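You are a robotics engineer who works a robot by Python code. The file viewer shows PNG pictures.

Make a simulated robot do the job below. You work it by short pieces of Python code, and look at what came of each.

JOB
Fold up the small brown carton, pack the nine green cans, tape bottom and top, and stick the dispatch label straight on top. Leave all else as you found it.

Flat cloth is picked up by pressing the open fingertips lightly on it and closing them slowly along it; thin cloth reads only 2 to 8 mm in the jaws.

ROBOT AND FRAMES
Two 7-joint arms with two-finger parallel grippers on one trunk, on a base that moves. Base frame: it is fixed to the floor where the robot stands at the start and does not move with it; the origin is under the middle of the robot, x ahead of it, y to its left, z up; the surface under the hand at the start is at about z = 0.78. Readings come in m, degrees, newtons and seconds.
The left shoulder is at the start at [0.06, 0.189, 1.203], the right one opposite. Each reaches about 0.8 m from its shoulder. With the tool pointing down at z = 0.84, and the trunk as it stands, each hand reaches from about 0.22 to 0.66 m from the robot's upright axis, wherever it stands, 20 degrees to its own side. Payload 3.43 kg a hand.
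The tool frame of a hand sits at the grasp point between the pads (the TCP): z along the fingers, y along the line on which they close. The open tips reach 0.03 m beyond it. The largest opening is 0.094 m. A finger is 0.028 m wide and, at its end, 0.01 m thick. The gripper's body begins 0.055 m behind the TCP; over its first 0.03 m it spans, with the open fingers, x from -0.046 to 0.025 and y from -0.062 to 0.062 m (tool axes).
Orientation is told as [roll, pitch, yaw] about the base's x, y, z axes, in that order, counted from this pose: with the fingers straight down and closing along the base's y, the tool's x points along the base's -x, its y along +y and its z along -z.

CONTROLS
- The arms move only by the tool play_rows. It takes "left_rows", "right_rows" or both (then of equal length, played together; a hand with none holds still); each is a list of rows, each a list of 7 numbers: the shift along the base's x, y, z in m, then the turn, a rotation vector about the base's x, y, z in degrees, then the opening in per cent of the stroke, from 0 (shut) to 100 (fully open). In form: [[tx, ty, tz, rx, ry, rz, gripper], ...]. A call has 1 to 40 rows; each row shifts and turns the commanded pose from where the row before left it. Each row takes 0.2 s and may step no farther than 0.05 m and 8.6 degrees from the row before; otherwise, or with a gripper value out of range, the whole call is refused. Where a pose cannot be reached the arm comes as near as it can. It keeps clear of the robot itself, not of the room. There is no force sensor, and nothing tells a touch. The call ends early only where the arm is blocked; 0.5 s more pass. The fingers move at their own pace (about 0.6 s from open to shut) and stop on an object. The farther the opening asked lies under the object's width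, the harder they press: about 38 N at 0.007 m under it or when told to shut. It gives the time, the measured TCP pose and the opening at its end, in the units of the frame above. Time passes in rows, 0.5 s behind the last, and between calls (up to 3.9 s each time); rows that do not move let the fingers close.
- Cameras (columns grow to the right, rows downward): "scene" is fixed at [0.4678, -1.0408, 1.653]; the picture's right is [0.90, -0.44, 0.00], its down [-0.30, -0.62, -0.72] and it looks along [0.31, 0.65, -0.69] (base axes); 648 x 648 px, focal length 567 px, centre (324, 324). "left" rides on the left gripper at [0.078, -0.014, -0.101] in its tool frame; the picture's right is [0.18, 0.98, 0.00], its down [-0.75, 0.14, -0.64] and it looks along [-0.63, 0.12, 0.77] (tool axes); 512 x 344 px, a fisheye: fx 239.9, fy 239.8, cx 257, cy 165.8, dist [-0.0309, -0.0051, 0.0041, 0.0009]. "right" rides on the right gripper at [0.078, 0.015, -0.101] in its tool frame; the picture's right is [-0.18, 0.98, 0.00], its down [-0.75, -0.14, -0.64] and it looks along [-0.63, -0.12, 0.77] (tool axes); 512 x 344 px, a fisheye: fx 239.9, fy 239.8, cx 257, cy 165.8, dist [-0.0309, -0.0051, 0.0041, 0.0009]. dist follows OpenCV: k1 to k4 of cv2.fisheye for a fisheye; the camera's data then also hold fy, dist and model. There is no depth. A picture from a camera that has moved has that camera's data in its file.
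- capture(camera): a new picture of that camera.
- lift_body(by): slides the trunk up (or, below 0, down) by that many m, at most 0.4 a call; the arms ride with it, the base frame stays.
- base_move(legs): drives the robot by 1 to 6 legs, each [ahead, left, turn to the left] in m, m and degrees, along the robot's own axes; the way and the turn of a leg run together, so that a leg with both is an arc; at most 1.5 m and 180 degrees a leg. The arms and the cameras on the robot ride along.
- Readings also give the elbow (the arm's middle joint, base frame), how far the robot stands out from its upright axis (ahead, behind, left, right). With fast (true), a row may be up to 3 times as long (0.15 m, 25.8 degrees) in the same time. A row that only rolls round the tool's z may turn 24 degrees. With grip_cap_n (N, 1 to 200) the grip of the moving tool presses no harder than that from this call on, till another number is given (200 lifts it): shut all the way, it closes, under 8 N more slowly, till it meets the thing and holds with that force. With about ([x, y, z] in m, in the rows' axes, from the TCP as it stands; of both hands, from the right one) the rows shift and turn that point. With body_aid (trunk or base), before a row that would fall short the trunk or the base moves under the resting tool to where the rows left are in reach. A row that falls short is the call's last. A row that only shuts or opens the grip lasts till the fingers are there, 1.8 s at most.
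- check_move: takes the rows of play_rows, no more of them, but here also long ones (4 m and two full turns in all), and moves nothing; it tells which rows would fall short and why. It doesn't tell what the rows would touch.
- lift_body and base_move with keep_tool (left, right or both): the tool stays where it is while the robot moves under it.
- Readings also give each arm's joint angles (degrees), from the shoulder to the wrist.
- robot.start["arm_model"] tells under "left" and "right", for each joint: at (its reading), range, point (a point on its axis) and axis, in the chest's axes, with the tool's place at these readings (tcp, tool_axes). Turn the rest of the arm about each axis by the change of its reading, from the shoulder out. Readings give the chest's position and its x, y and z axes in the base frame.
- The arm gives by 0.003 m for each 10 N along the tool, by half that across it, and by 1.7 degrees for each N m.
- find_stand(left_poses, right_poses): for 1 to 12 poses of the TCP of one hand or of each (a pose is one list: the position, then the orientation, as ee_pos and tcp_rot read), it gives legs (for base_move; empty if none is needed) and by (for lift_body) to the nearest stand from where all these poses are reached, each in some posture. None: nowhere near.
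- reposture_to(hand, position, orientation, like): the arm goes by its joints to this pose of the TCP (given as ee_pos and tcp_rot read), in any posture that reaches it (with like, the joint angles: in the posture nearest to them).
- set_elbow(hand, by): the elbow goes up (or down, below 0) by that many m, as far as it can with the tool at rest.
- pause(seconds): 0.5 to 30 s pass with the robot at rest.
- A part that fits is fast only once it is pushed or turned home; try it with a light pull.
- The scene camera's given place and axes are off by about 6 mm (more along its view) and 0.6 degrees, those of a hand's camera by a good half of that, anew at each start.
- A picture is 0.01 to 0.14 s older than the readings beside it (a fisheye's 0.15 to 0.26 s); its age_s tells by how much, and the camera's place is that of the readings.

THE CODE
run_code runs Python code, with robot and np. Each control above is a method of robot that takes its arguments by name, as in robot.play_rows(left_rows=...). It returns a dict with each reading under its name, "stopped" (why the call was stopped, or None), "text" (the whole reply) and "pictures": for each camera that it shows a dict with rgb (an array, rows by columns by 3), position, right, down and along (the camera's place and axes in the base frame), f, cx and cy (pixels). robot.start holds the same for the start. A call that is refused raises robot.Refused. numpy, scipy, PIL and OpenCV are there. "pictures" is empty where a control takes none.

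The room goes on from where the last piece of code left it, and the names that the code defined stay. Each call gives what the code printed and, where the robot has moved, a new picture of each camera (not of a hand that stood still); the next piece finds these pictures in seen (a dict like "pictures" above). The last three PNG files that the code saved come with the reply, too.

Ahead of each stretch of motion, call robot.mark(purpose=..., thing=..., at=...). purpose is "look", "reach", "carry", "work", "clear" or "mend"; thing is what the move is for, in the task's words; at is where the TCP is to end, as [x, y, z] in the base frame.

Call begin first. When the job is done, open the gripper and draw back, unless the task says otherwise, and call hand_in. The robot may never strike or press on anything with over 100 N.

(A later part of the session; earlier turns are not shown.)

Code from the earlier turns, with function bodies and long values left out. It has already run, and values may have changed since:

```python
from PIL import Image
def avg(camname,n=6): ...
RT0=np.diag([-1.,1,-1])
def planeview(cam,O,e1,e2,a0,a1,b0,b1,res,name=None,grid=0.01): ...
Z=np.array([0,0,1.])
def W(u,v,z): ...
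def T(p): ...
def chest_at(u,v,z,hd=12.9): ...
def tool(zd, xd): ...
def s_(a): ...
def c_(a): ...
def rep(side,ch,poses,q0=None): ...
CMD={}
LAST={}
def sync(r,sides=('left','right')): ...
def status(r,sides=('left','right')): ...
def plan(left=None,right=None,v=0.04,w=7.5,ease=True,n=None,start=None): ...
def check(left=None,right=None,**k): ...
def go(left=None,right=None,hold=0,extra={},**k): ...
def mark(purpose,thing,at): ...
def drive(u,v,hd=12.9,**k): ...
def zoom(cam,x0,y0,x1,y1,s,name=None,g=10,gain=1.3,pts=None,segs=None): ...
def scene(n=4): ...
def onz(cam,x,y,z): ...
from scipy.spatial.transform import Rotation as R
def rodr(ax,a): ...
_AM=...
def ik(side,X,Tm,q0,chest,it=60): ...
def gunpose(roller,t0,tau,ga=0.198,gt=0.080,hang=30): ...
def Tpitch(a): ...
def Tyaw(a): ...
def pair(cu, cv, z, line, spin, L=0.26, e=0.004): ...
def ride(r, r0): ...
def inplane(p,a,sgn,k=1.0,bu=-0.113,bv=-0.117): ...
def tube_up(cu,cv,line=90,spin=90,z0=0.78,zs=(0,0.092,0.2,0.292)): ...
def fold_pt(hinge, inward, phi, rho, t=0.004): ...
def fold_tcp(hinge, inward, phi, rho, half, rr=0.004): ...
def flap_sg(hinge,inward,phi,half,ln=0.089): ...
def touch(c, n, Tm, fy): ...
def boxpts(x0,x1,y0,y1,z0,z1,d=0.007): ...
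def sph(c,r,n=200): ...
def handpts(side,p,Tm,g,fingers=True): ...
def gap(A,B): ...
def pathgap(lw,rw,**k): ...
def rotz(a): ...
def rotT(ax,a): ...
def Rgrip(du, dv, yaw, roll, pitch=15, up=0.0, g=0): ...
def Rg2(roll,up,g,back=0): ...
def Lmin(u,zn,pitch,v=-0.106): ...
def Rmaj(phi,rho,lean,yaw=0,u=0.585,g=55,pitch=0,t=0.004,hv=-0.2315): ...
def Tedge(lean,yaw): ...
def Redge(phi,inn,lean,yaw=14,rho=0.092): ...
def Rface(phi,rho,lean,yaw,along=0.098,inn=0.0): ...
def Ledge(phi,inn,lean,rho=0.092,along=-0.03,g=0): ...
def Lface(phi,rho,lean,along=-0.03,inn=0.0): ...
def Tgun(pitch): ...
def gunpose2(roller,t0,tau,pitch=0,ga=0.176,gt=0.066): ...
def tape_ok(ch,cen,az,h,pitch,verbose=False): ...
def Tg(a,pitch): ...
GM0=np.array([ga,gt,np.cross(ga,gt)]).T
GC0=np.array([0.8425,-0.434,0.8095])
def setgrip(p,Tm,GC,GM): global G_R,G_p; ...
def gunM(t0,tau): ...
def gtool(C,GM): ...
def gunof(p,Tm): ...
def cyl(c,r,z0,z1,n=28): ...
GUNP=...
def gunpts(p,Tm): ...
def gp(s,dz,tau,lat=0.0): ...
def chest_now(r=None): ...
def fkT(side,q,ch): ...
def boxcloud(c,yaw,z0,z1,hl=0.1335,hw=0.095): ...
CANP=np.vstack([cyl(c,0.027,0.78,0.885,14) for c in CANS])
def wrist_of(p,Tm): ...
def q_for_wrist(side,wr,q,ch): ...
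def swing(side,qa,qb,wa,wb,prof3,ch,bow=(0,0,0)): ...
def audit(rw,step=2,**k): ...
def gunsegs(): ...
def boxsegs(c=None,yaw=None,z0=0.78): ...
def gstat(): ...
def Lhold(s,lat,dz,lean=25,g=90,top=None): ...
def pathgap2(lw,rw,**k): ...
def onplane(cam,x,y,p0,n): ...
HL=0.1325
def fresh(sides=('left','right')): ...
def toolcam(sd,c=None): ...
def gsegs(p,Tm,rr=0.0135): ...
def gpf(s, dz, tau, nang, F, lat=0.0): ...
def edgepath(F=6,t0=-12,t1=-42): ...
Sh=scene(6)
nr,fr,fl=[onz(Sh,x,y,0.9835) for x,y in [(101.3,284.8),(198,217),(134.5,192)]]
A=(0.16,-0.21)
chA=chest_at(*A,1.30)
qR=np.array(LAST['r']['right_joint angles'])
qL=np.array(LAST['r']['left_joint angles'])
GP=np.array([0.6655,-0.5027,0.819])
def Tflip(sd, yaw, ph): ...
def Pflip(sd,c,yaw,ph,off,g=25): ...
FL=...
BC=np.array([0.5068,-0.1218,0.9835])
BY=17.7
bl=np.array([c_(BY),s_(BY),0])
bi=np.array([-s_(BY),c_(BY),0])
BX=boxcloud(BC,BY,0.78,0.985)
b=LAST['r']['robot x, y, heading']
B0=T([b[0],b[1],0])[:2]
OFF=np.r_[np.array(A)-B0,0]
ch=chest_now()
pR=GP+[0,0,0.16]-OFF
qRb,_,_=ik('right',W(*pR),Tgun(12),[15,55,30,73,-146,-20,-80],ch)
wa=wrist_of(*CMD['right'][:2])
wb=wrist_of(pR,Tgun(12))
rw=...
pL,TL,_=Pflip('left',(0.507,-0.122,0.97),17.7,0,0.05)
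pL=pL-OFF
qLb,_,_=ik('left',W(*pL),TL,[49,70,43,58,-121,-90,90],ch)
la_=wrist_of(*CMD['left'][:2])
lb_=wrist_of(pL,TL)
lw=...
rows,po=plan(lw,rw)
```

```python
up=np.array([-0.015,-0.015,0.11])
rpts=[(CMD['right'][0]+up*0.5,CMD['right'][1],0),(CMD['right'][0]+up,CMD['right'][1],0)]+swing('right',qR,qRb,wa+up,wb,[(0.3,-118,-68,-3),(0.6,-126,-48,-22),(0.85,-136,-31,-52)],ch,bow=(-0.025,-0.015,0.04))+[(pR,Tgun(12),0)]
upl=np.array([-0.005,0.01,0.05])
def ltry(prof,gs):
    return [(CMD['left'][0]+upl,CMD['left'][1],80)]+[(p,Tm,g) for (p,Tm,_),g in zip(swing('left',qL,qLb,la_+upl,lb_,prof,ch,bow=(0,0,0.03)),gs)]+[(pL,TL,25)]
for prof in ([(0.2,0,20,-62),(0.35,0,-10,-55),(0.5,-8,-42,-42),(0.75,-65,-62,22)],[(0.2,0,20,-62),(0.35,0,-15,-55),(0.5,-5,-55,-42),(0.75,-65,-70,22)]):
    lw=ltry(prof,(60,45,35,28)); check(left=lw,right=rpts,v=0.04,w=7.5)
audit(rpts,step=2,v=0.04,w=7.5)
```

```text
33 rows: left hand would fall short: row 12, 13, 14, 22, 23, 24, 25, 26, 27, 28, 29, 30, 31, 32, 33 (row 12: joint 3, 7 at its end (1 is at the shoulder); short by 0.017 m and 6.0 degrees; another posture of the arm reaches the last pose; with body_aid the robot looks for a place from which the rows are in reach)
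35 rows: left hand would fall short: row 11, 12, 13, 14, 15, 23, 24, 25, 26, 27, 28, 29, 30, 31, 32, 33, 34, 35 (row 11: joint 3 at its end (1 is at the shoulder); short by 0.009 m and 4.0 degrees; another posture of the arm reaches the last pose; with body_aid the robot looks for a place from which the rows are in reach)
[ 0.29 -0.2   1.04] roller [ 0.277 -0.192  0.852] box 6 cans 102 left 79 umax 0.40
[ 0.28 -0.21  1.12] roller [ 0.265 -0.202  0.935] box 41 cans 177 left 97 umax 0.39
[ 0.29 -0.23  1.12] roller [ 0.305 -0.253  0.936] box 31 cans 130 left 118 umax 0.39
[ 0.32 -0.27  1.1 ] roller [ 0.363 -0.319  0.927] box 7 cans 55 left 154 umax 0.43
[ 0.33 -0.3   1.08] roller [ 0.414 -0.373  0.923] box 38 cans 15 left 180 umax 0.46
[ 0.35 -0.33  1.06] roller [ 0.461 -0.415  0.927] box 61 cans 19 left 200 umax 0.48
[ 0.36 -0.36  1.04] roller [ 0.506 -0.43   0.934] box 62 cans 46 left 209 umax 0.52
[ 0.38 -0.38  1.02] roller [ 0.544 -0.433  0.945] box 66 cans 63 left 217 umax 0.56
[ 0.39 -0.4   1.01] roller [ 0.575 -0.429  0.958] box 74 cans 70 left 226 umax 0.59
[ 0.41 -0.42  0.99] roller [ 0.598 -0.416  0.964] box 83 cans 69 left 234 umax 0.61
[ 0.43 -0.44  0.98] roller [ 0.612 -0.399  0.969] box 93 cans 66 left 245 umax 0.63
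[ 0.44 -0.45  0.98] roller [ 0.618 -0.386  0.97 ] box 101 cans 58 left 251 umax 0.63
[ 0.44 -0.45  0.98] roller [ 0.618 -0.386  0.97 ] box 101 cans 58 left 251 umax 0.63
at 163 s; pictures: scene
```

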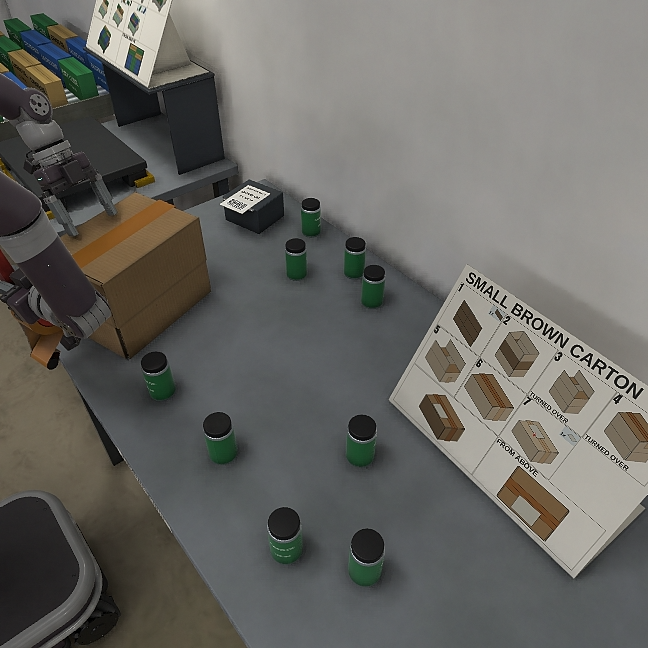

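```python
up=np.array([-0.025,-0.02,0.145])
rpts=[(CMD['right'][0]+[-0.018,-0.008,0.06],CMD['right'][1],0),(CMD['right'][0]+up,CMD['right'][1],0)]+swing('right',qR,qRb,wa+up,wb,[(0.3,-118,-68,-3),(0.6,-126,-48,-22),(0.85,-136,-31,-52)],ch,bow=(-0.035,-0.025,0.04))+[(pR,Tgun(12),0)]
pl=CMD['left'][0]; Tl=CMD['left'][1]; pe=np.array([0.455,0.075,1.085])
lw=[(pl+[0,0.004,0.03],Tl,80),(pl+[-0.003,0.025,0.06],Tl,65)]+[(pl*(1-f)+pe*f+Z*0.078*(1-f)*0.9,Tl,g) for f,g in ((0.5,50),(0.75,35),(0.92,25))]+[(pe,Tl,25)]
check(left=lw,right=rpts,v=0.045,w=8); audit(rpts,step=2,v=0.045,w=8)
# the column's front face, from the right camera
```

```text
25 rows: every row is in reach
[ 0.28 -0.2   1.04] roller [ 0.272 -0.192  0.852] box 10 cans 104 left 83 umax 0.39
[ 0.27 -0.21  1.12] roller [ 0.257 -0.202  0.935] box 47 cans 180 left 103 umax 0.38
[ 0.27 -0.22  1.17] roller [ 0.268 -0.227  0.976] box 76 cans 186 left 121 umax 0.37
[ 0.3  -0.26  1.14] roller [ 0.326 -0.294  0.958] box 45 cans 106 left 156 umax 0.41
[ 0.32 -0.29  1.12] roller [ 0.376 -0.355  0.946] box 44 cans 55 left 187 umax 0.44
[ 0.33 -0.33  1.09] roller [ 0.421 -0.407  0.939] box 68 cans 33 left 209 umax 0.46
[ 0.35 -0.35  1.06] roller [ 0.465 -0.437  0.941] box 78 cans 39 left 220 umax 0.48
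[ 0.36 -0.37  1.04] roller [ 0.507 -0.445  0.946] box 76 cans 60 left 224 umax 0.52
[ 0.37 -0.39  1.02] roller [ 0.544 -0.444  0.954] box 76 cans 71 left 228 umax 0.56
[ 0.39 -0.41  1.01] roller [ 0.573 -0.435  0.963] box 81 cans 74 left 233 umax 0.59
[ 0.41 -0.43  1.  ] roller [ 0.596 -0.42   0.967] box 87 cans 72 left 238 umax 0.61
[ 0.43 -0.44  0.99] roller [ 0.611 -0.401  0.97 ] box 95 cans 67 left 247 umax 0.62
[ 0.44 -0.45  0.98] roller [ 0.618 -0.386  0.97 ] box 101 cans 58 left 251 umax 0.63
[ 0.44 -0.45  0.98] roller [ 0.618 -0.386  0.97 ] box 101 cans 58 left 251 umax 0.63
at 163 s; pictures: scene
```

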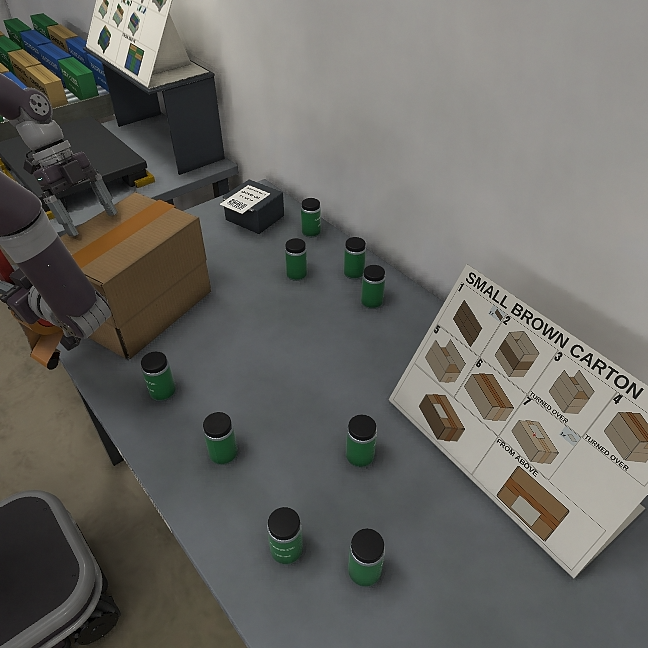

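```python
mark('carry','tape gun back to its place',pR)
r=go(left=lw,right=rpts,v=0.045,w=8)
S43=scene(6); R43=avg('right',3); L43=avg('left',3)
zoom(S43,10,170,230,390,5,'s.png',g=10,gain=1.5)
Image.fromarray(np.vstack([R43['rgb'],L43['rgb']])).resize((1024,1376),Image.BICUBIC).save('h.png')
```

```text
left uvz [0.4563 0.0767 1.0879] err mm [1.3 1.7 2.9] deg [-0.5  0.3  0.3] w 0.0236 q [17, 27, 57, 48, 31, 55, -114]
right uvz [ 0.4418 -0.4561  0.9776] err mm [ 0.7 -1.9 -1.4] deg [-0.7  0.5  1. ] w 0.0263 q [17, 34, 62, 50, -162, -28, -64]
t 168.9 base [-0.064 -0.162] 13.0 chest z 1.3018
at 169 s; pictures: scene, right, left, s.png, h.png
```

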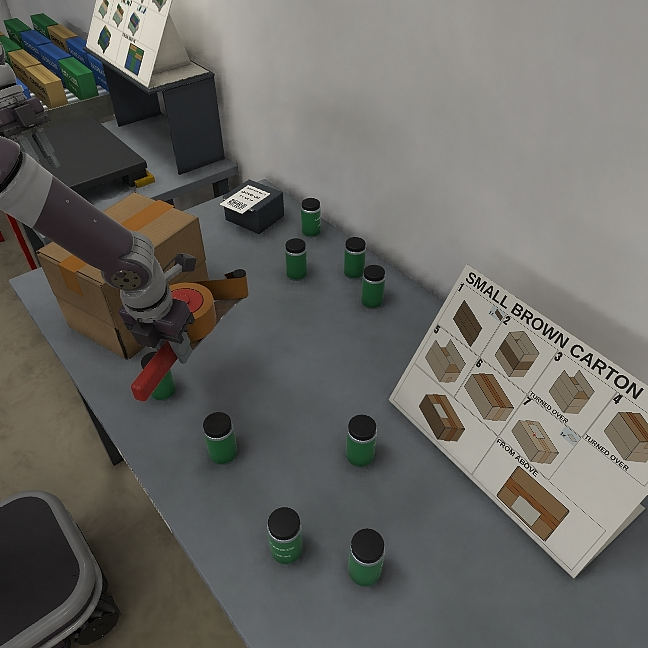

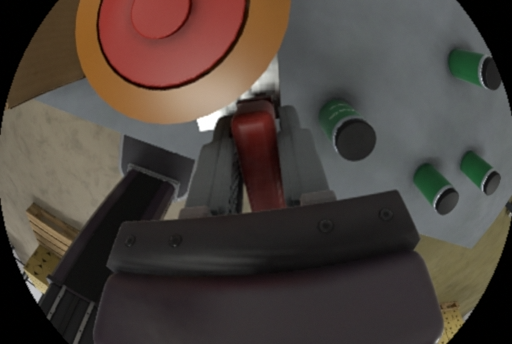

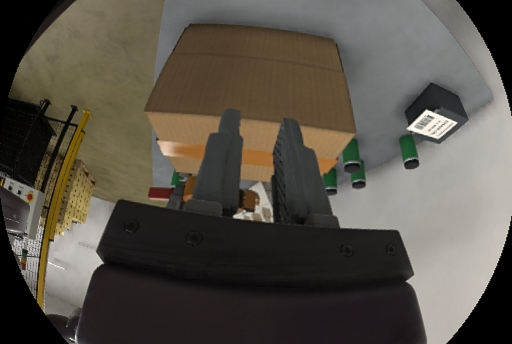

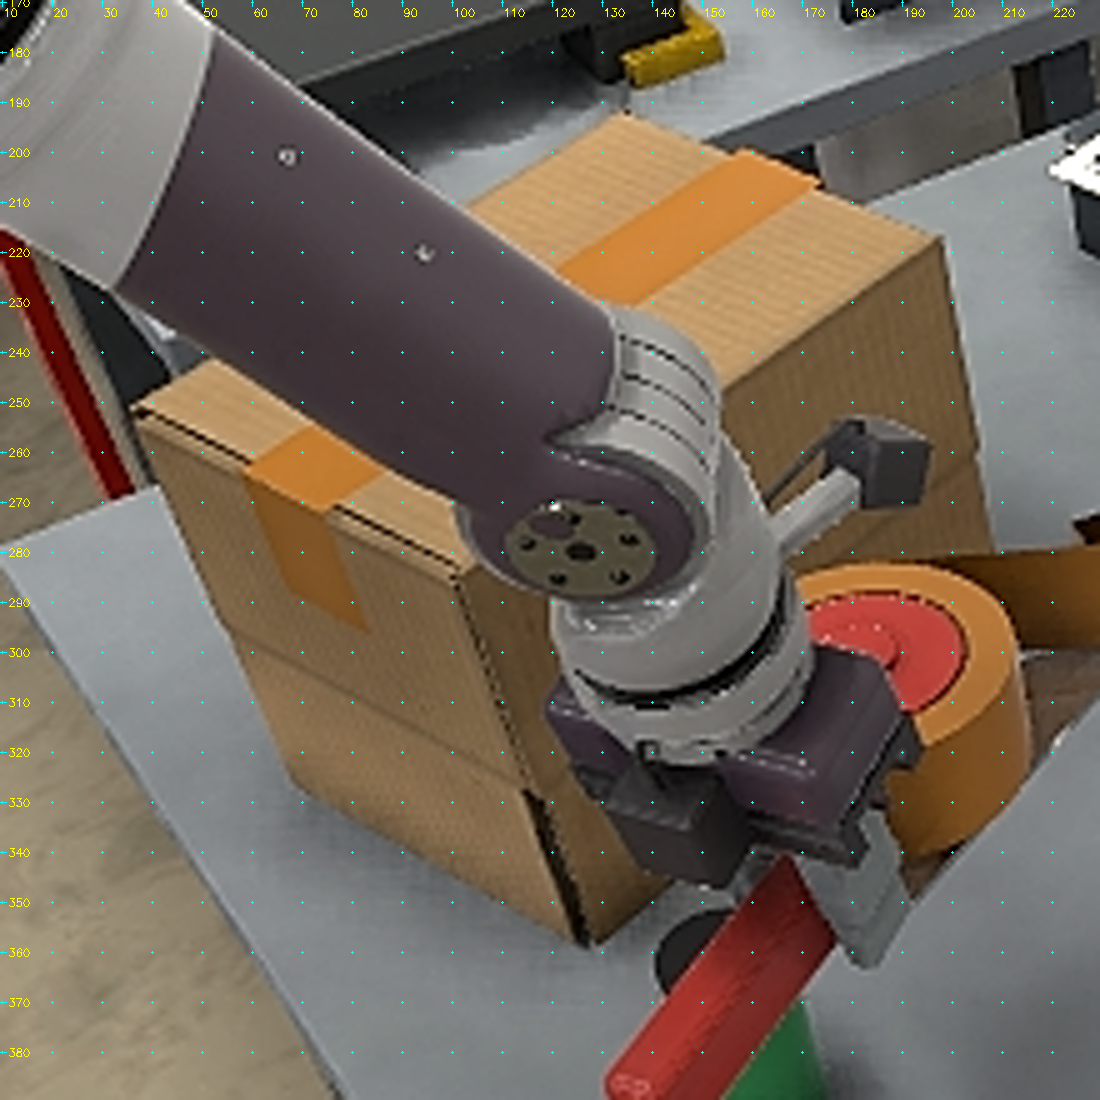

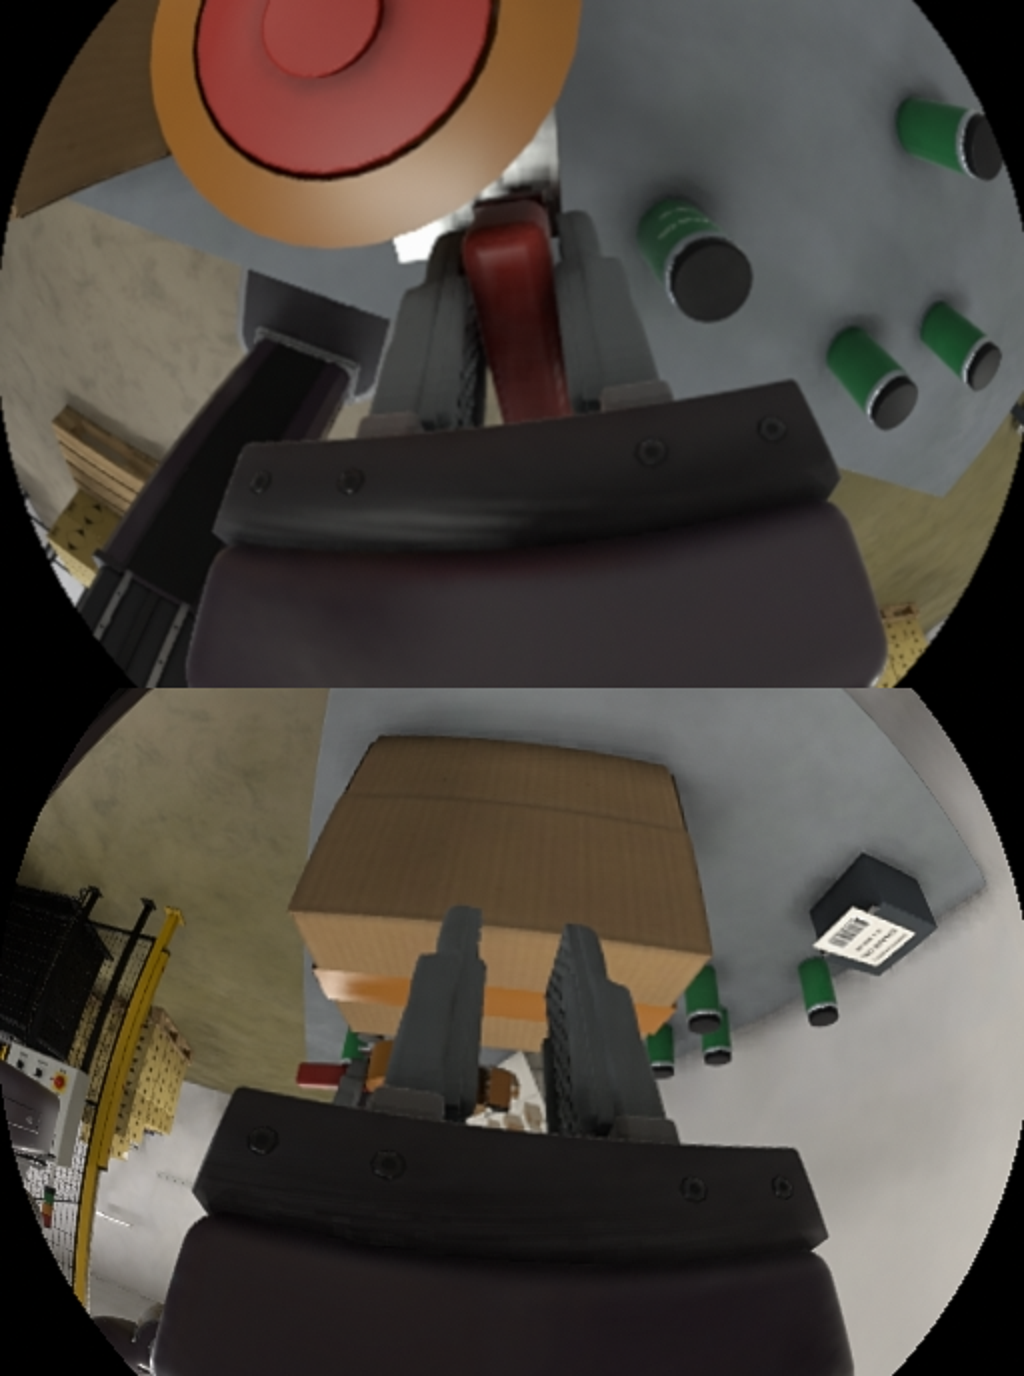

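```python
mark('carry','tape gun back to its place',GP+[0,0,0.16])
r=drive(*A); sync(r); status(r); print(r['stands out'])
S44=scene(6); R44=avg('right',3); L44=avg('left',4)
zoom(L44,0,0,512,344,2.5,'h.png',g=20,gain=1.3,segs=boxsegs())
planeview(L44,W(*(BC+bl*(HL+0.003))),W(*bi),Z,-0.11,0.11,-0.21,0.02,0.0003,'p.png',0.01)
zoom(R44,0,0,512,344,2.5,'r.png',g=20,gain=1.3)
```

```text
left uvz [0.684  0.0261 1.0878] err mm [0. 0. 0.] deg [0. 0. 0.] w 0.0236 q [17, 27, 57, 48, 31, 55, -114]
right uvz [ 0.6662 -0.506   0.9768] err mm [0. 0. 0.] deg [0. 0. 0.] w 0.0263 q [17, 34, 62, 50, -162, -28, -64]
t 171.2 base [ 0.162 -0.21 ] 12.8 chest z 1.3015
[0.583, 0.257, 0.385, 0.366]
at 171 s; pictures: scene, right, left, h.png, p.png, r.png
```

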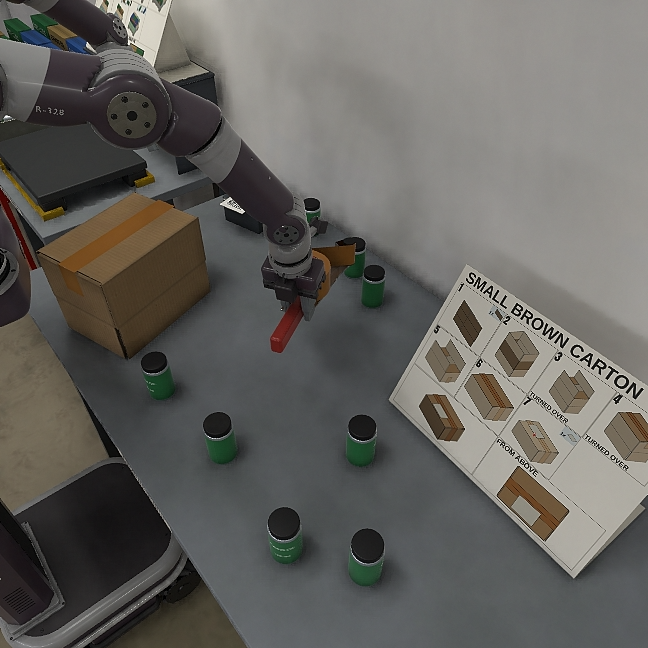

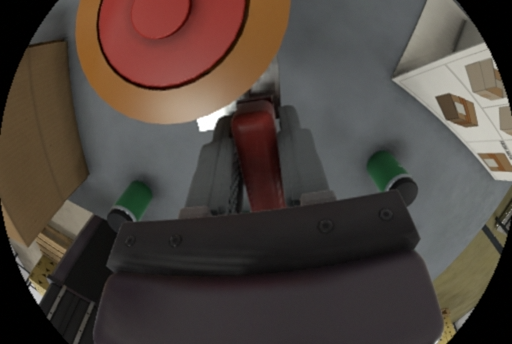

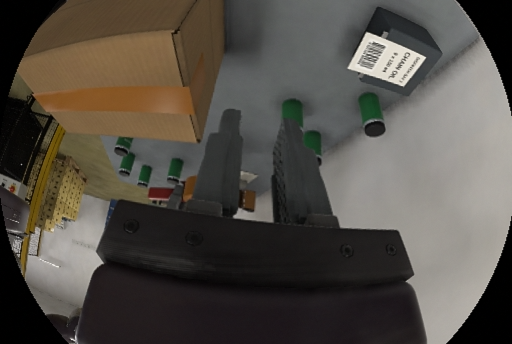

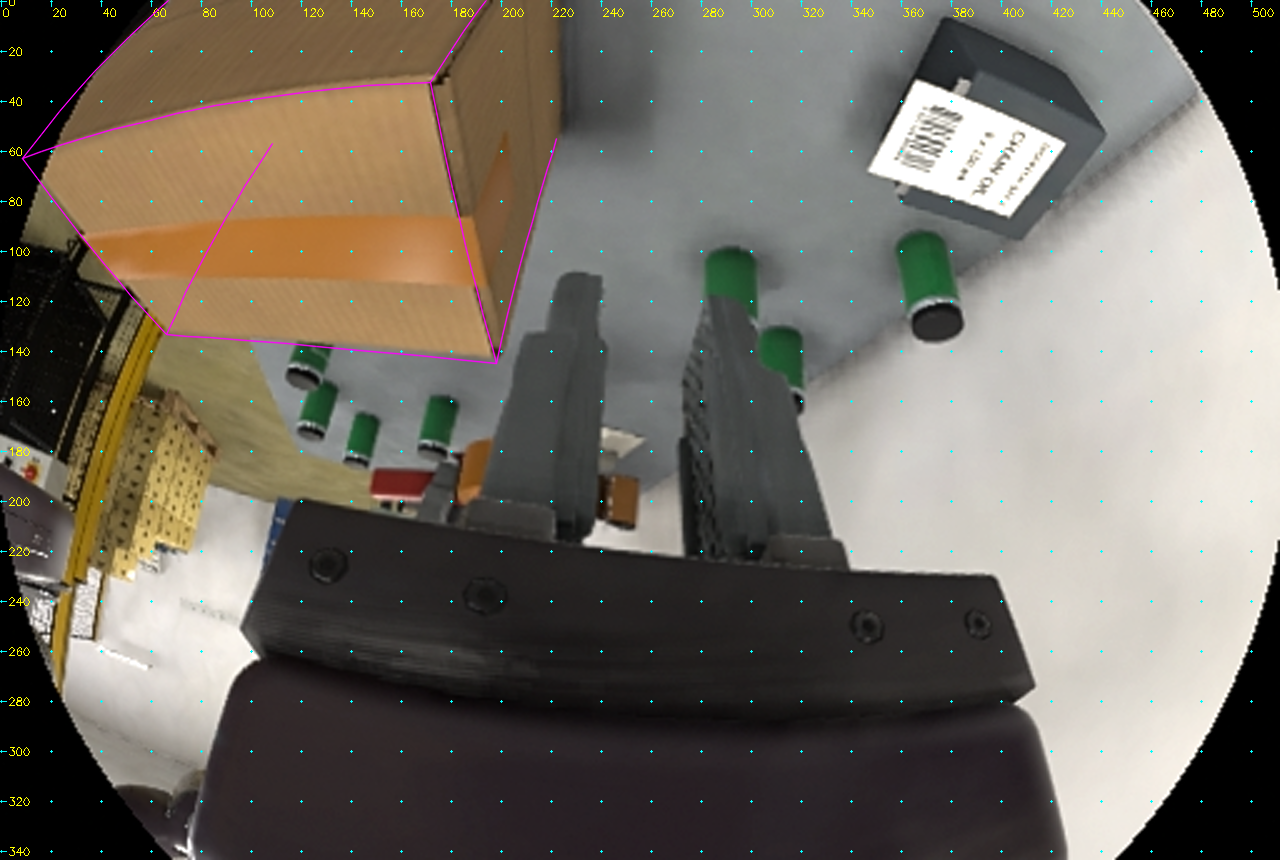

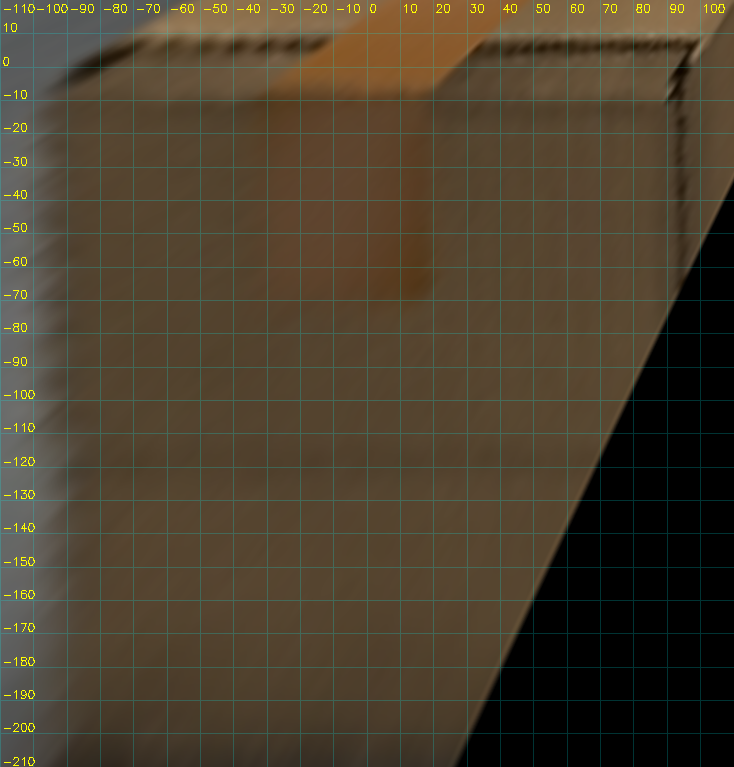

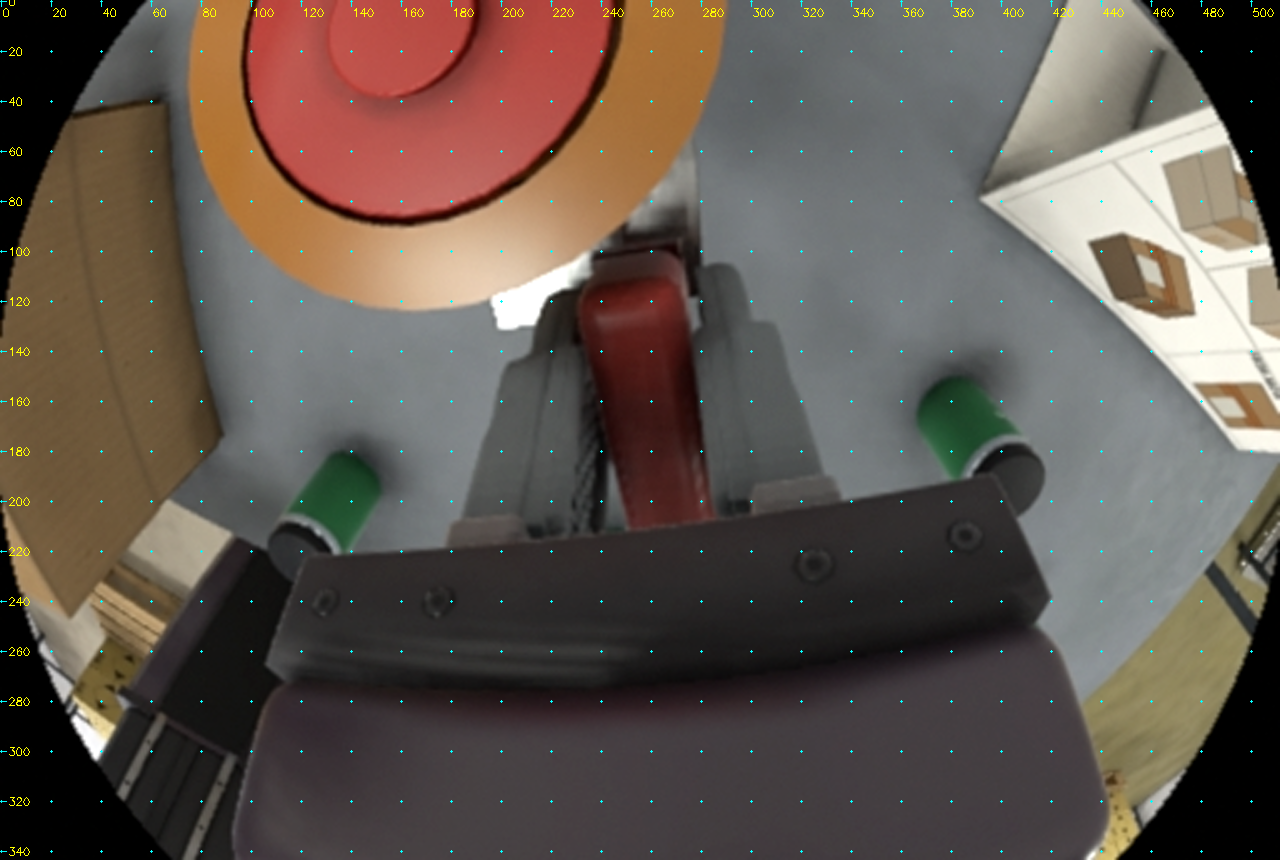

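```python
HW=0.093
def Pflip(sd,c,yaw,ph,off,g=25):
    i=np.array([-s_(yaw),c_(yaw),0]); return (np.array(c)+i*(HW+0.03+off)*(1 if sd=='left' else -1),Tflip(sd,yaw,ph),g)
def eul(Tm):
    return None
BY=18.0; C0=np.array([0.5068,-0.1215,0.902]); PH0=155
ch=chest_now(); qL=np.array(LAST['r']['left_joint angles']); qR=np.array(LAST['r']['right_joint angles'])
pL,TL,_=Pflip('left',C0+Z*0.02,BY,PH0,0.05); qLb,e1,e2=ik('left',W(*pL),TL,[49,75,43,55,-121,-90,-45],ch); print(qLb.round(),e1)
for f in np.linspace(0,1,11):
    p,Tm=fkT('left',qL*(1-f)+qLb*f,ch); hp=handpts('left',p,Tm,25); print(round(f,1),p.round(3),T(Tm[:,2]).round(2),'box',int(1e3*gap(BX,hp)),'zmin %.3f vmax %.3f'%(hp[:,2].min(),hp[:,1].max()))
GUNHOME=GC0+GUNP@GM0.T
down=[(GP+[0,0,0.03],Tgun(12),0),(GP+[0,0,0.0005],Tgun(12),0)]
pR,TR,_=Pflip('right',C0+Z*0.02,BY,PH0,0.04); qRb,e1,e2=ik('right',W(*pR),TR,[5,95,25,45,-112,-97,-45],ch); print(qRb.round(),e1)
p1=GP+[-0.005,0.005,0.07]; q1,_,_=ik('right',W(*p1),Tgun(14),qR,ch); print(q1.round())
away=[(p1,Tgun(14),44)]+[(p,Tm,30) for p,Tm,_ in swing('right',q1,qRb,wrist_of(p1,Tgun(14)),wrist_of(pR,TR),[(0.35,-128,-42,-70),(0.7,-116,-72,-55)],ch,bow=(0,-0.01,0.03))]+[(pR,TR,25)]
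check(right=down+away)
rows,po=plan(None,away,start={'right':[GP,Tgun(12),44]})
for x in po['right']:
    hp=handpts('right',*x); print(x[0].round(3),'box %d gun %d cans %d'%(gap(BX,hp)*1e3,gap(GUNHOME,hp)*1e3,gap(CANP,hp)*1e3))
```

```text
[  58.   86.   40.   52. -130.  -91.  -64.] 1.0432088678024836e-06
0.0 [0.682 0.026 1.088] [ 0.09 -0.42 -0.9 ] box 89 zmin 1.055 vmax 0.176
0.1 [0.679 0.115 1.034] [ 0.13 -0.13 -0.98] box 103 zmin 1.000 vmax 0.236
0.2 [0.678 0.191 0.998] [ 0.2   0.11 -0.97] box 149 zmin 0.963 vmax 0.287
0.3 [0.681 0.246 0.972] [ 0.32  0.25 -0.91] box 179 zmin 0.934 vmax 0.326
0.4 [0.686 0.272 0.949] [ 0.47  0.27 -0.84] box 194 zmin 0.910 vmax 0.353
0.5 [0.686 0.269 0.926] [ 0.61  0.17 -0.78] box 193 zmin 0.887 vmax 0.363
0.6 [0.674 0.239 0.904] [ 0.7  -0.03 -0.71] box 181 zmin 0.865 vmax 0.355
0.7 [0.644 0.191 0.887] [ 0.72 -0.3  -0.62] box 151 zmin 0.850 vmax 0.336
0.8 [0.594 0.134 0.883] [ 0.65 -0.58 -0.49] box 90 zmin 0.848 vmax 0.311
0.9 [0.528 0.081 0.894] [ 0.5  -0.82 -0.28] box 55 zmin 0.851 vmax 0.307
1.0 [0.453 0.043 0.922] [ 0.31 -0.95 -0.  ] box 48 zmin 0.847 vmax 0.298
[  10.  102.   15.   44. -117.  -99.  -48.] 3.849133185834716e-06
[  17.   57.   41.   61. -136.  -15.  -90.]
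23 rows: every row is in reach
[ 0.665 -0.502  0.845] box 257 gun 8 cans 140
[ 0.662 -0.499  0.886] box 254 gun 26 cans 151
[ 0.657 -0.492  0.889] box 250 gun 27 cans 153
[ 0.648 -0.477  0.888] box 242 gun 23 cans 155
[ 0.639 -0.457  0.888] box 227 gun 22 cans 151
[ 0.628 -0.435  0.887] box 203 gun 24 cans 151
[ 0.62  -0.413  0.886] box 178 gun 35 cans 141
[ 0.614 -0.394  0.887] box 158 gun 48 cans 136
[ 0.61  -0.375  0.89 ] box 137 gun 60 cans 132
[ 0.608 -0.356  0.896] box 118 gun 62 cans 126
[ 0.605 -0.338  0.902] box 99 gun 65 cans 121
[ 0.601 -0.321  0.908] box 84 gun 59 cans 117
[ 0.597 -0.308  0.913] box 71 gun 50 cans 112
[ 0.588 -0.297  0.916] box 60 gun 40 cans 107
[ 0.577 -0.288  0.919] box 50 gun 32 cans 100
[ 0.564 -0.28   0.921] box 41 gun 21 cans 91
[ 0.557 -0.277  0.922] box 37 gun 23 cans 86
at 171 s; pictures: scene
```

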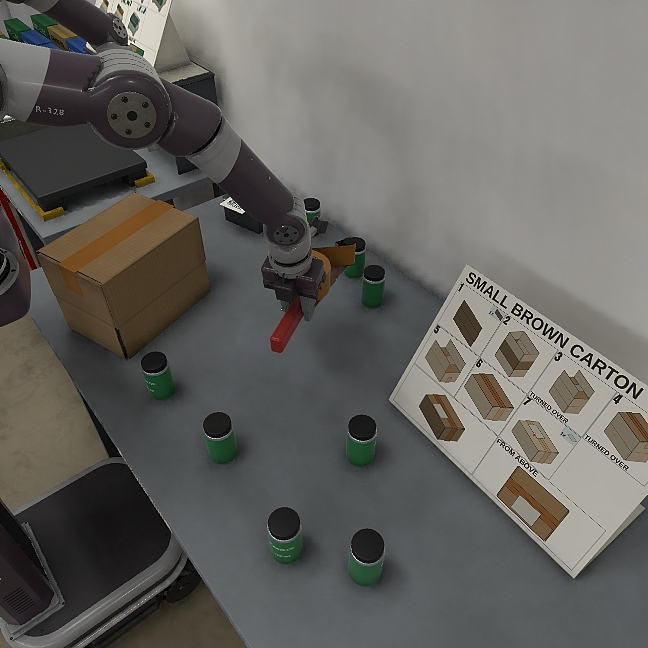

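```python
mark('carry','tape gun back to its place',GP)
r=go(right=down,v=0.035)
mark('clear','tape gun',GP)
r=go(right=[(None,None,46)],n=1)
S45=scene(4); R45=avg('right',3)
zoom(S45,230,250,420,420,5,'s.png',g=10,gain=1.3,segs=gsegs(GP,Tgun(12)))
```

```text
right uvz [ 0.6615 -0.5024  0.8218] err mm [-4.   0.3  2.3] deg [-0.1 -0.   0.1] w 0.0263 q [17, 69, 53, 31, -155, -21, -71]
t 172.8 base [ 0.162 -0.21 ] 12.8 chest z 1.3015
right uvz [ 0.6616 -0.5023  0.8217] err mm [-3.9  0.4  2.2] deg [-0.1  0.   0.1] w 0.0435 q [17, 69, 52, 31, -155, -21, -71]
t 173.8 base [ 0.162 -0.21 ] 12.8 chest z 1.3015
at 174 s; pictures: scene, right, s.png
```

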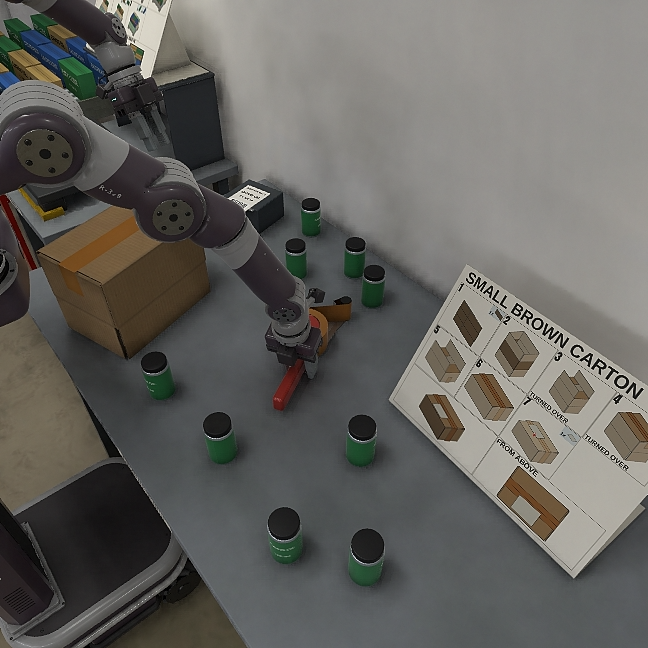

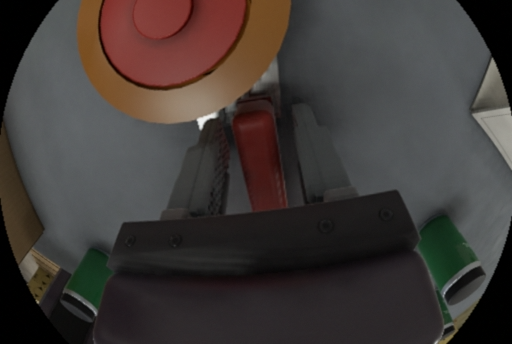

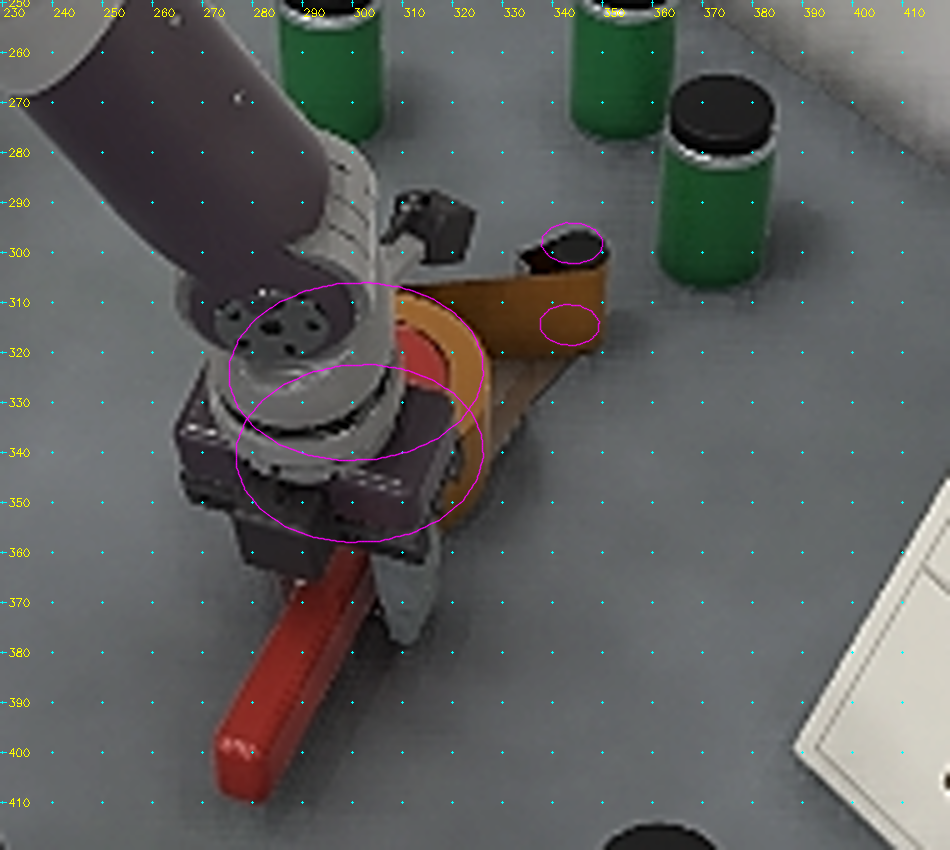

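```python
PH0=163
def rpy_of(Tm): return [float(x) for x in R.from_matrix(Tm@RT0.T).as_euler('xyz',degrees=True)]
pR,TR,_=Pflip('right',C0+Z*0.015,BY,PH0,0.03); qRb,e1,e2=ik('right',W(*pR),TR,[5,95,25,45,-112,-97,-45],ch)
p1=GP+[-0.005,0.005,0.075]
away=[(p1,Tgun(14),46)]+[(p,Tm,30) for p,Tm,_ in swing('right',q1,qRb,wrist_of(p1,Tgun(14)),wrist_of(pR,TR),[(0.35,-128,-42,-72),(0.7,-116,-72,-60)],ch,bow=(0,-0.01,0.035))]+[(pR,TR,25)]
rows,po=plan(None,away); print([int(1e3*gap(GUNHOME,handpts('right',*x))) for x in po['right']], int(1e3*gap(GUNHOME,handpts('right',*Pflip('right',C0,BY,PH0,0)))))
c=check(right=away)
if 'every row' in c['text']:
    mark('reach','carton, to turn it over',pR)
    r=go(right=away)
    pL,TL,_=Pflip('left',C0+Z*0.015,BY,PH0,0.045); qLb,e1,e2=ik('left',W(*pL),TL,[49,75,43,55,-121,-90,-45],chest_now())
    mark('reach','carton, to turn it over',pL)
    r=robot.reposture_to(hand='left',position=[float(x) for x in W(*pL)],orientation=rpy_of(TL),like=[float(x) for x in qLb])
    CMD['left']=[pL,TL,25]; status(r)
    S46=scene(4); R46=avg('right',3); L46=avg('left',3)
    Image.fromarray(np.vstack([zoom(R46,0,0,512,344,2,None,g=0,segs=boxsegs()),zoom(L46,0,0,512,344,2,None,g=0,segs=boxsegs())])).save('h.png')
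```

```text
[9, 28, 32, 29, 27, 28, 38, 53, 66, 68, 71, 71, 62, 50, 41, 31, 33] 34
17 rows: every row is in reach
right uvz [ 0.5528 -0.2673  0.9174] err mm [-1.3 -0.2  0.4] deg [0.2 0.2 0. ] w 0.0231 q [9, 97, 33, 26, -115, -101, -52]
t 177.8 base [ 0.162 -0.21 ] 12.8 chest z 1.3006
left uvz [0.4562 0.0388 0.9172] err mm [1.3 0.6 0.2] deg [-0.1  0.1  0. ] w 0.0236 q [57, 86, 43, 48, -128, -92, -71]
right uvz [ 0.5528 -0.2667  0.9174] err mm [-1.3  0.3  0.4] deg [ 0.1  0.1 -0. ] w 0.0231 q [9, 98, 32, 25, -115, -101, -51]
t 181.8 base [ 0.162 -0.21 ] 12.8 chest z 1.304
at 182 s; pictures: scene, right, left, h.png
```

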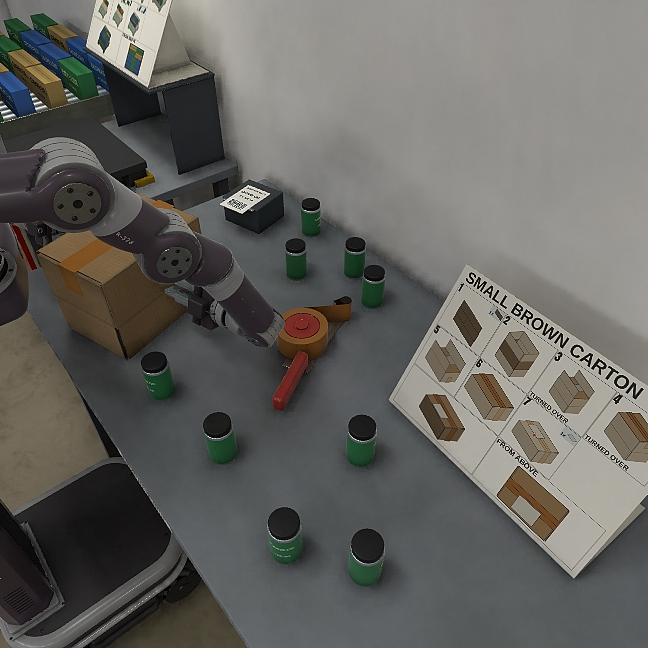

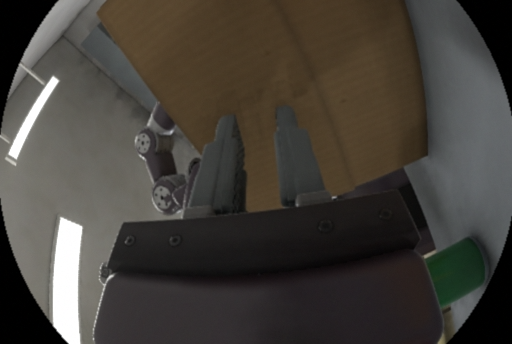

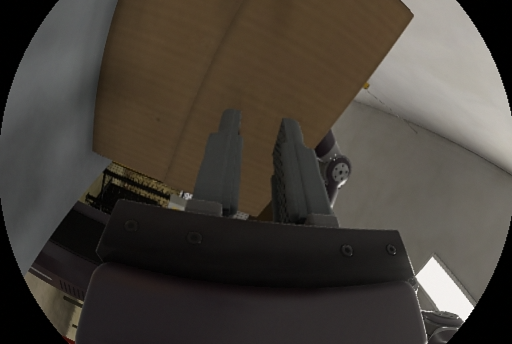

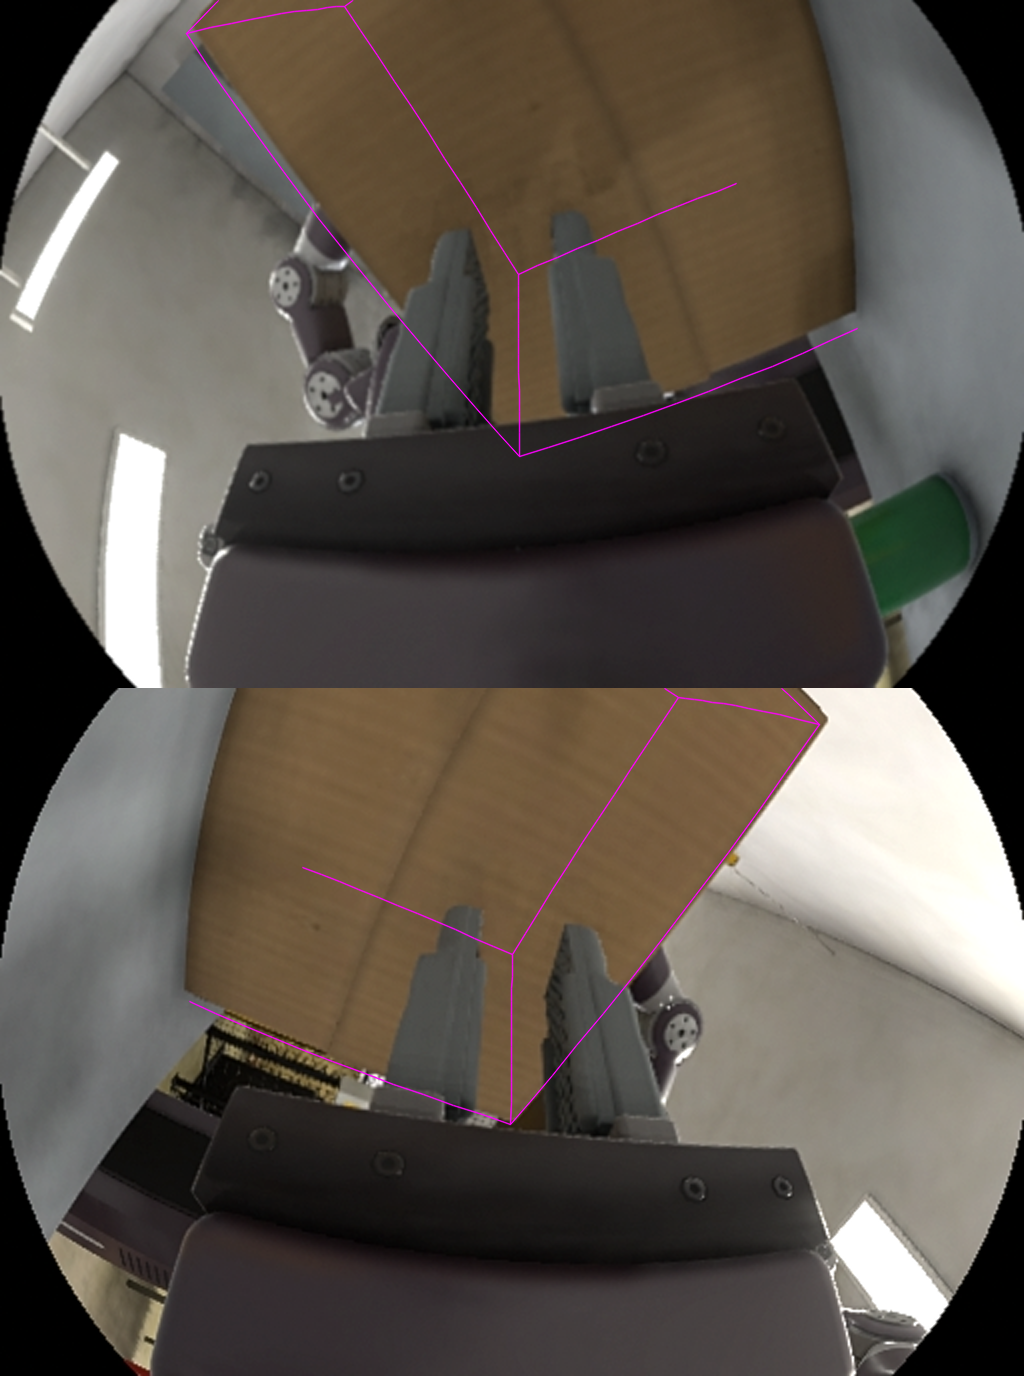

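```python
bl=np.array([c_(BY),s_(BY),0]); bi=np.array([-s_(BY),c_(BY),0])
def rel(p): d=np.array(p)-C0; return np.round([d@bl,d@bi,p[2]],4)
for nm,cam,top,bot,cr in [('R',R46,[(98.5,21),(140,84),(200,152)],[(408,10),(422,80),(428,155)],[(290,30),(322,95),(345,160)]),('L',L46,[(413,15),(365,86),(322,143)],[(112,15),(97,80),(93,151)],[(232,18),(200,85),(175,155)])]:
    print(nm,'top',[rel(onz(cam,x,y,0.9835)) for x,y in top]); print(nm,'bottom',[rel(onz(cam,x,y,0.78)) for x,y in bot])
    sg=-1 if nm=='R' else 1
    print(nm,'crease',[rel(onplane(cam,x,y,C0+bi*(0.003+sg*0.093),bi)) for x,y in cr])
for sd,c in (('left',L46),('right',R46)): p,Tm=toolcam(sd,c); print(sd,rel(p),rel(CMD[sd][0]))
```

```text
R top [array([ 0.1262, -0.0915,  0.9835]), array([ 0.0611, -0.0951,  0.9835]), array([-0.0193, -0.0867,  0.9835])]
R bottom [array([ 0.0266, -0.0937,  0.78  ]), array([-0.0349, -0.0916,  0.78  ]), array([-0.1209, -0.0939,  0.78  ])]
R crease [array([ 0.0393, -0.09  ,  0.8708]), array([-0.0158, -0.09  ,  0.8694]), array([-0.0859, -0.09  ,  0.87  ])]
L top [array([0.1362, 0.0974, 0.9835]), array([0.0583, 0.1005, 0.9835]), array([-0.0048,  0.1021,  0.9835])]
L bottom [array([0.0252, 0.1011, 0.78  ]), array([-0.0338,  0.1015,  0.78  ]), array([-0.1226,  0.0968,  0.78  ])]
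L crease [array([0.0517, 0.096 , 0.8697]), array([-0.0068,  0.096 ,  0.87  ]), array([-0.0835,  0.096 ,  0.872 ])]
left [-2.000e-04  1.730e-01  9.151e-01] [0.    0.168 0.917]
right [-0.0036 -0.1514  0.9164] [ 0.    -0.153  0.917]
at 182 s; pictures: none, as the robot has not moved
```

```python
C1=np.array([0.55,-0.09,0.8635]); Y1=6.0; OFFC=-0.004
def both(c,y,ph,off,g=25): return [Pflip(sd,c,y,ph,off,g) for sd in ('left','right')]
def fw(th,z,f): 
    c=C0*(1-f)+C1*f; c[2]=z; return both(c,BY*(1-f)+Y1*f,PH0-th,OFFC)
clamp=[both(C0,BY,PH0,0.008),both(C0,BY,PH0,OFFC)]
turn=[fw(2,0.925,0)]+[fw(th,z,th/177) for th,z in [(15,0.957),(30,0.976),(45,0.983),(60,0.982),(75,0.975),(90,0.968),(105,0.964),(120,0.962),(135,0.956),(150,0.942),(165,0.918),(177,0.886)]]+[fw(180,0.870,1),fw(180,0.8630,1)]
lw=[x[0] for x in clamp+turn]; rw=[x[1] for x in clamp+turn]
check(left=lw,right=rw,v=0.04,w=8)
rows,po=plan(lw,rw,v=0.04,w=8)
print([(int(1e3*gap(GUNHOME,handpts('right',*x))),int(1e3*gap(CANP,handpts('right',*x)))) for x in po['right']])
print([round(1e3*np.linalg.norm(a[0]-b[0]),1) for a,b in zip(po['left'],po['right'])])
mark('reach','carton, to turn it over',clamp[-1][1][0])
r=go(left=[x[0] for x in clamp],right=[x[1] for x in clamp],v=0.018)
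mark('carry','carton, turned over',turn[-1][1][0])
r=go(left=[turn[0][0]],right=[turn[0][1]],v=0.015)
S47=scene(4); R47=avg('right',2); L47=avg('left',2)
Image.fromarray(np.vstack([zoom(R47,0,0,512,344,2,None,g=0),zoom(L47,0,0,512,344,2,None,g=0)])).save('h.png')
```

```text
26 rows: left hand would fall short: row 26 (row 26: the arm would meet the robot's body; short by 0.008 m and 1.0 degrees; the last pose is in reach with the trunk moved by -0.05 m; with body_aid the robot looks for a place from which the rows are in reach)
[(34, 84), (38, 84), (65, 88), (74, 90), (80, 96), (85, 104), (90, 109), (92, 108), (95, 105), (100, 104), (103, 102), (101, 95), (97, 81), (95, 68), (94, 56), (93, 47), (92, 42), (92, 44), (90, 45), (87, 43), (81, 42), (75, 43), (65, 44), (55, 44), (42, 39), (34, 34)]
[np.float64(295.4), np.float64(238.0), np.float64(238.0), np.float64(238.0), np.float64(238.0), np.float64(238.0), np.float64(238.0), np.float64(238.0), np.float64(238.0), np.float64(238.0), np.float64(238.0), np.float64(238.0), np.float64(238.0), np.float64(238.0), np.float64(238.0), np.float64(238.0), np.float64(238.0), np.float64(238.0), np.float64(238.0), np.float64(238.0), np.float64(238.0), np.float64(238.0), np.float64(238.0), np.float64(238.0), np.float64(238.0), np.float64(238.0)]
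left uvz [ 0.4694 -0.0044  0.9008] err mm [-0.7  3.9 -1.2] deg [-0.1  0.1  0.1] w 0.0237 q [49, 88, 44, 48, -121, -89, -74]
right uvz [ 0.542  -0.24    0.9027] err mm [-1.6 -5.3  0.7] deg [ 0.1  0.1 -0. ] w 0.0231 q [5, 101, 32, 25, -112, -99, -52]
t 183.1 base [ 0.162 -0.21 ] 12.8 chest z 1.304
left uvz [ 0.4689 -0.0039  0.9253] err mm [-1.2  4.5  0.3] deg [ 0.2 -0.1  0.2] w 0.0237 q [50, 82, 47, 54, -121, -88, -74]
right uvz [ 0.5426 -0.2399  0.9256] err mm [-0.9 -5.2  0.6] deg [ 0.  -0.1 -0.1] w 0.0231 q [5, 92, 38, 30, -112, -98, -52]
t 184.2 base [ 0.162 -0.21 ] 12.8 chest z 1.304
at 184 s; pictures: scene, right, left, h.png
```

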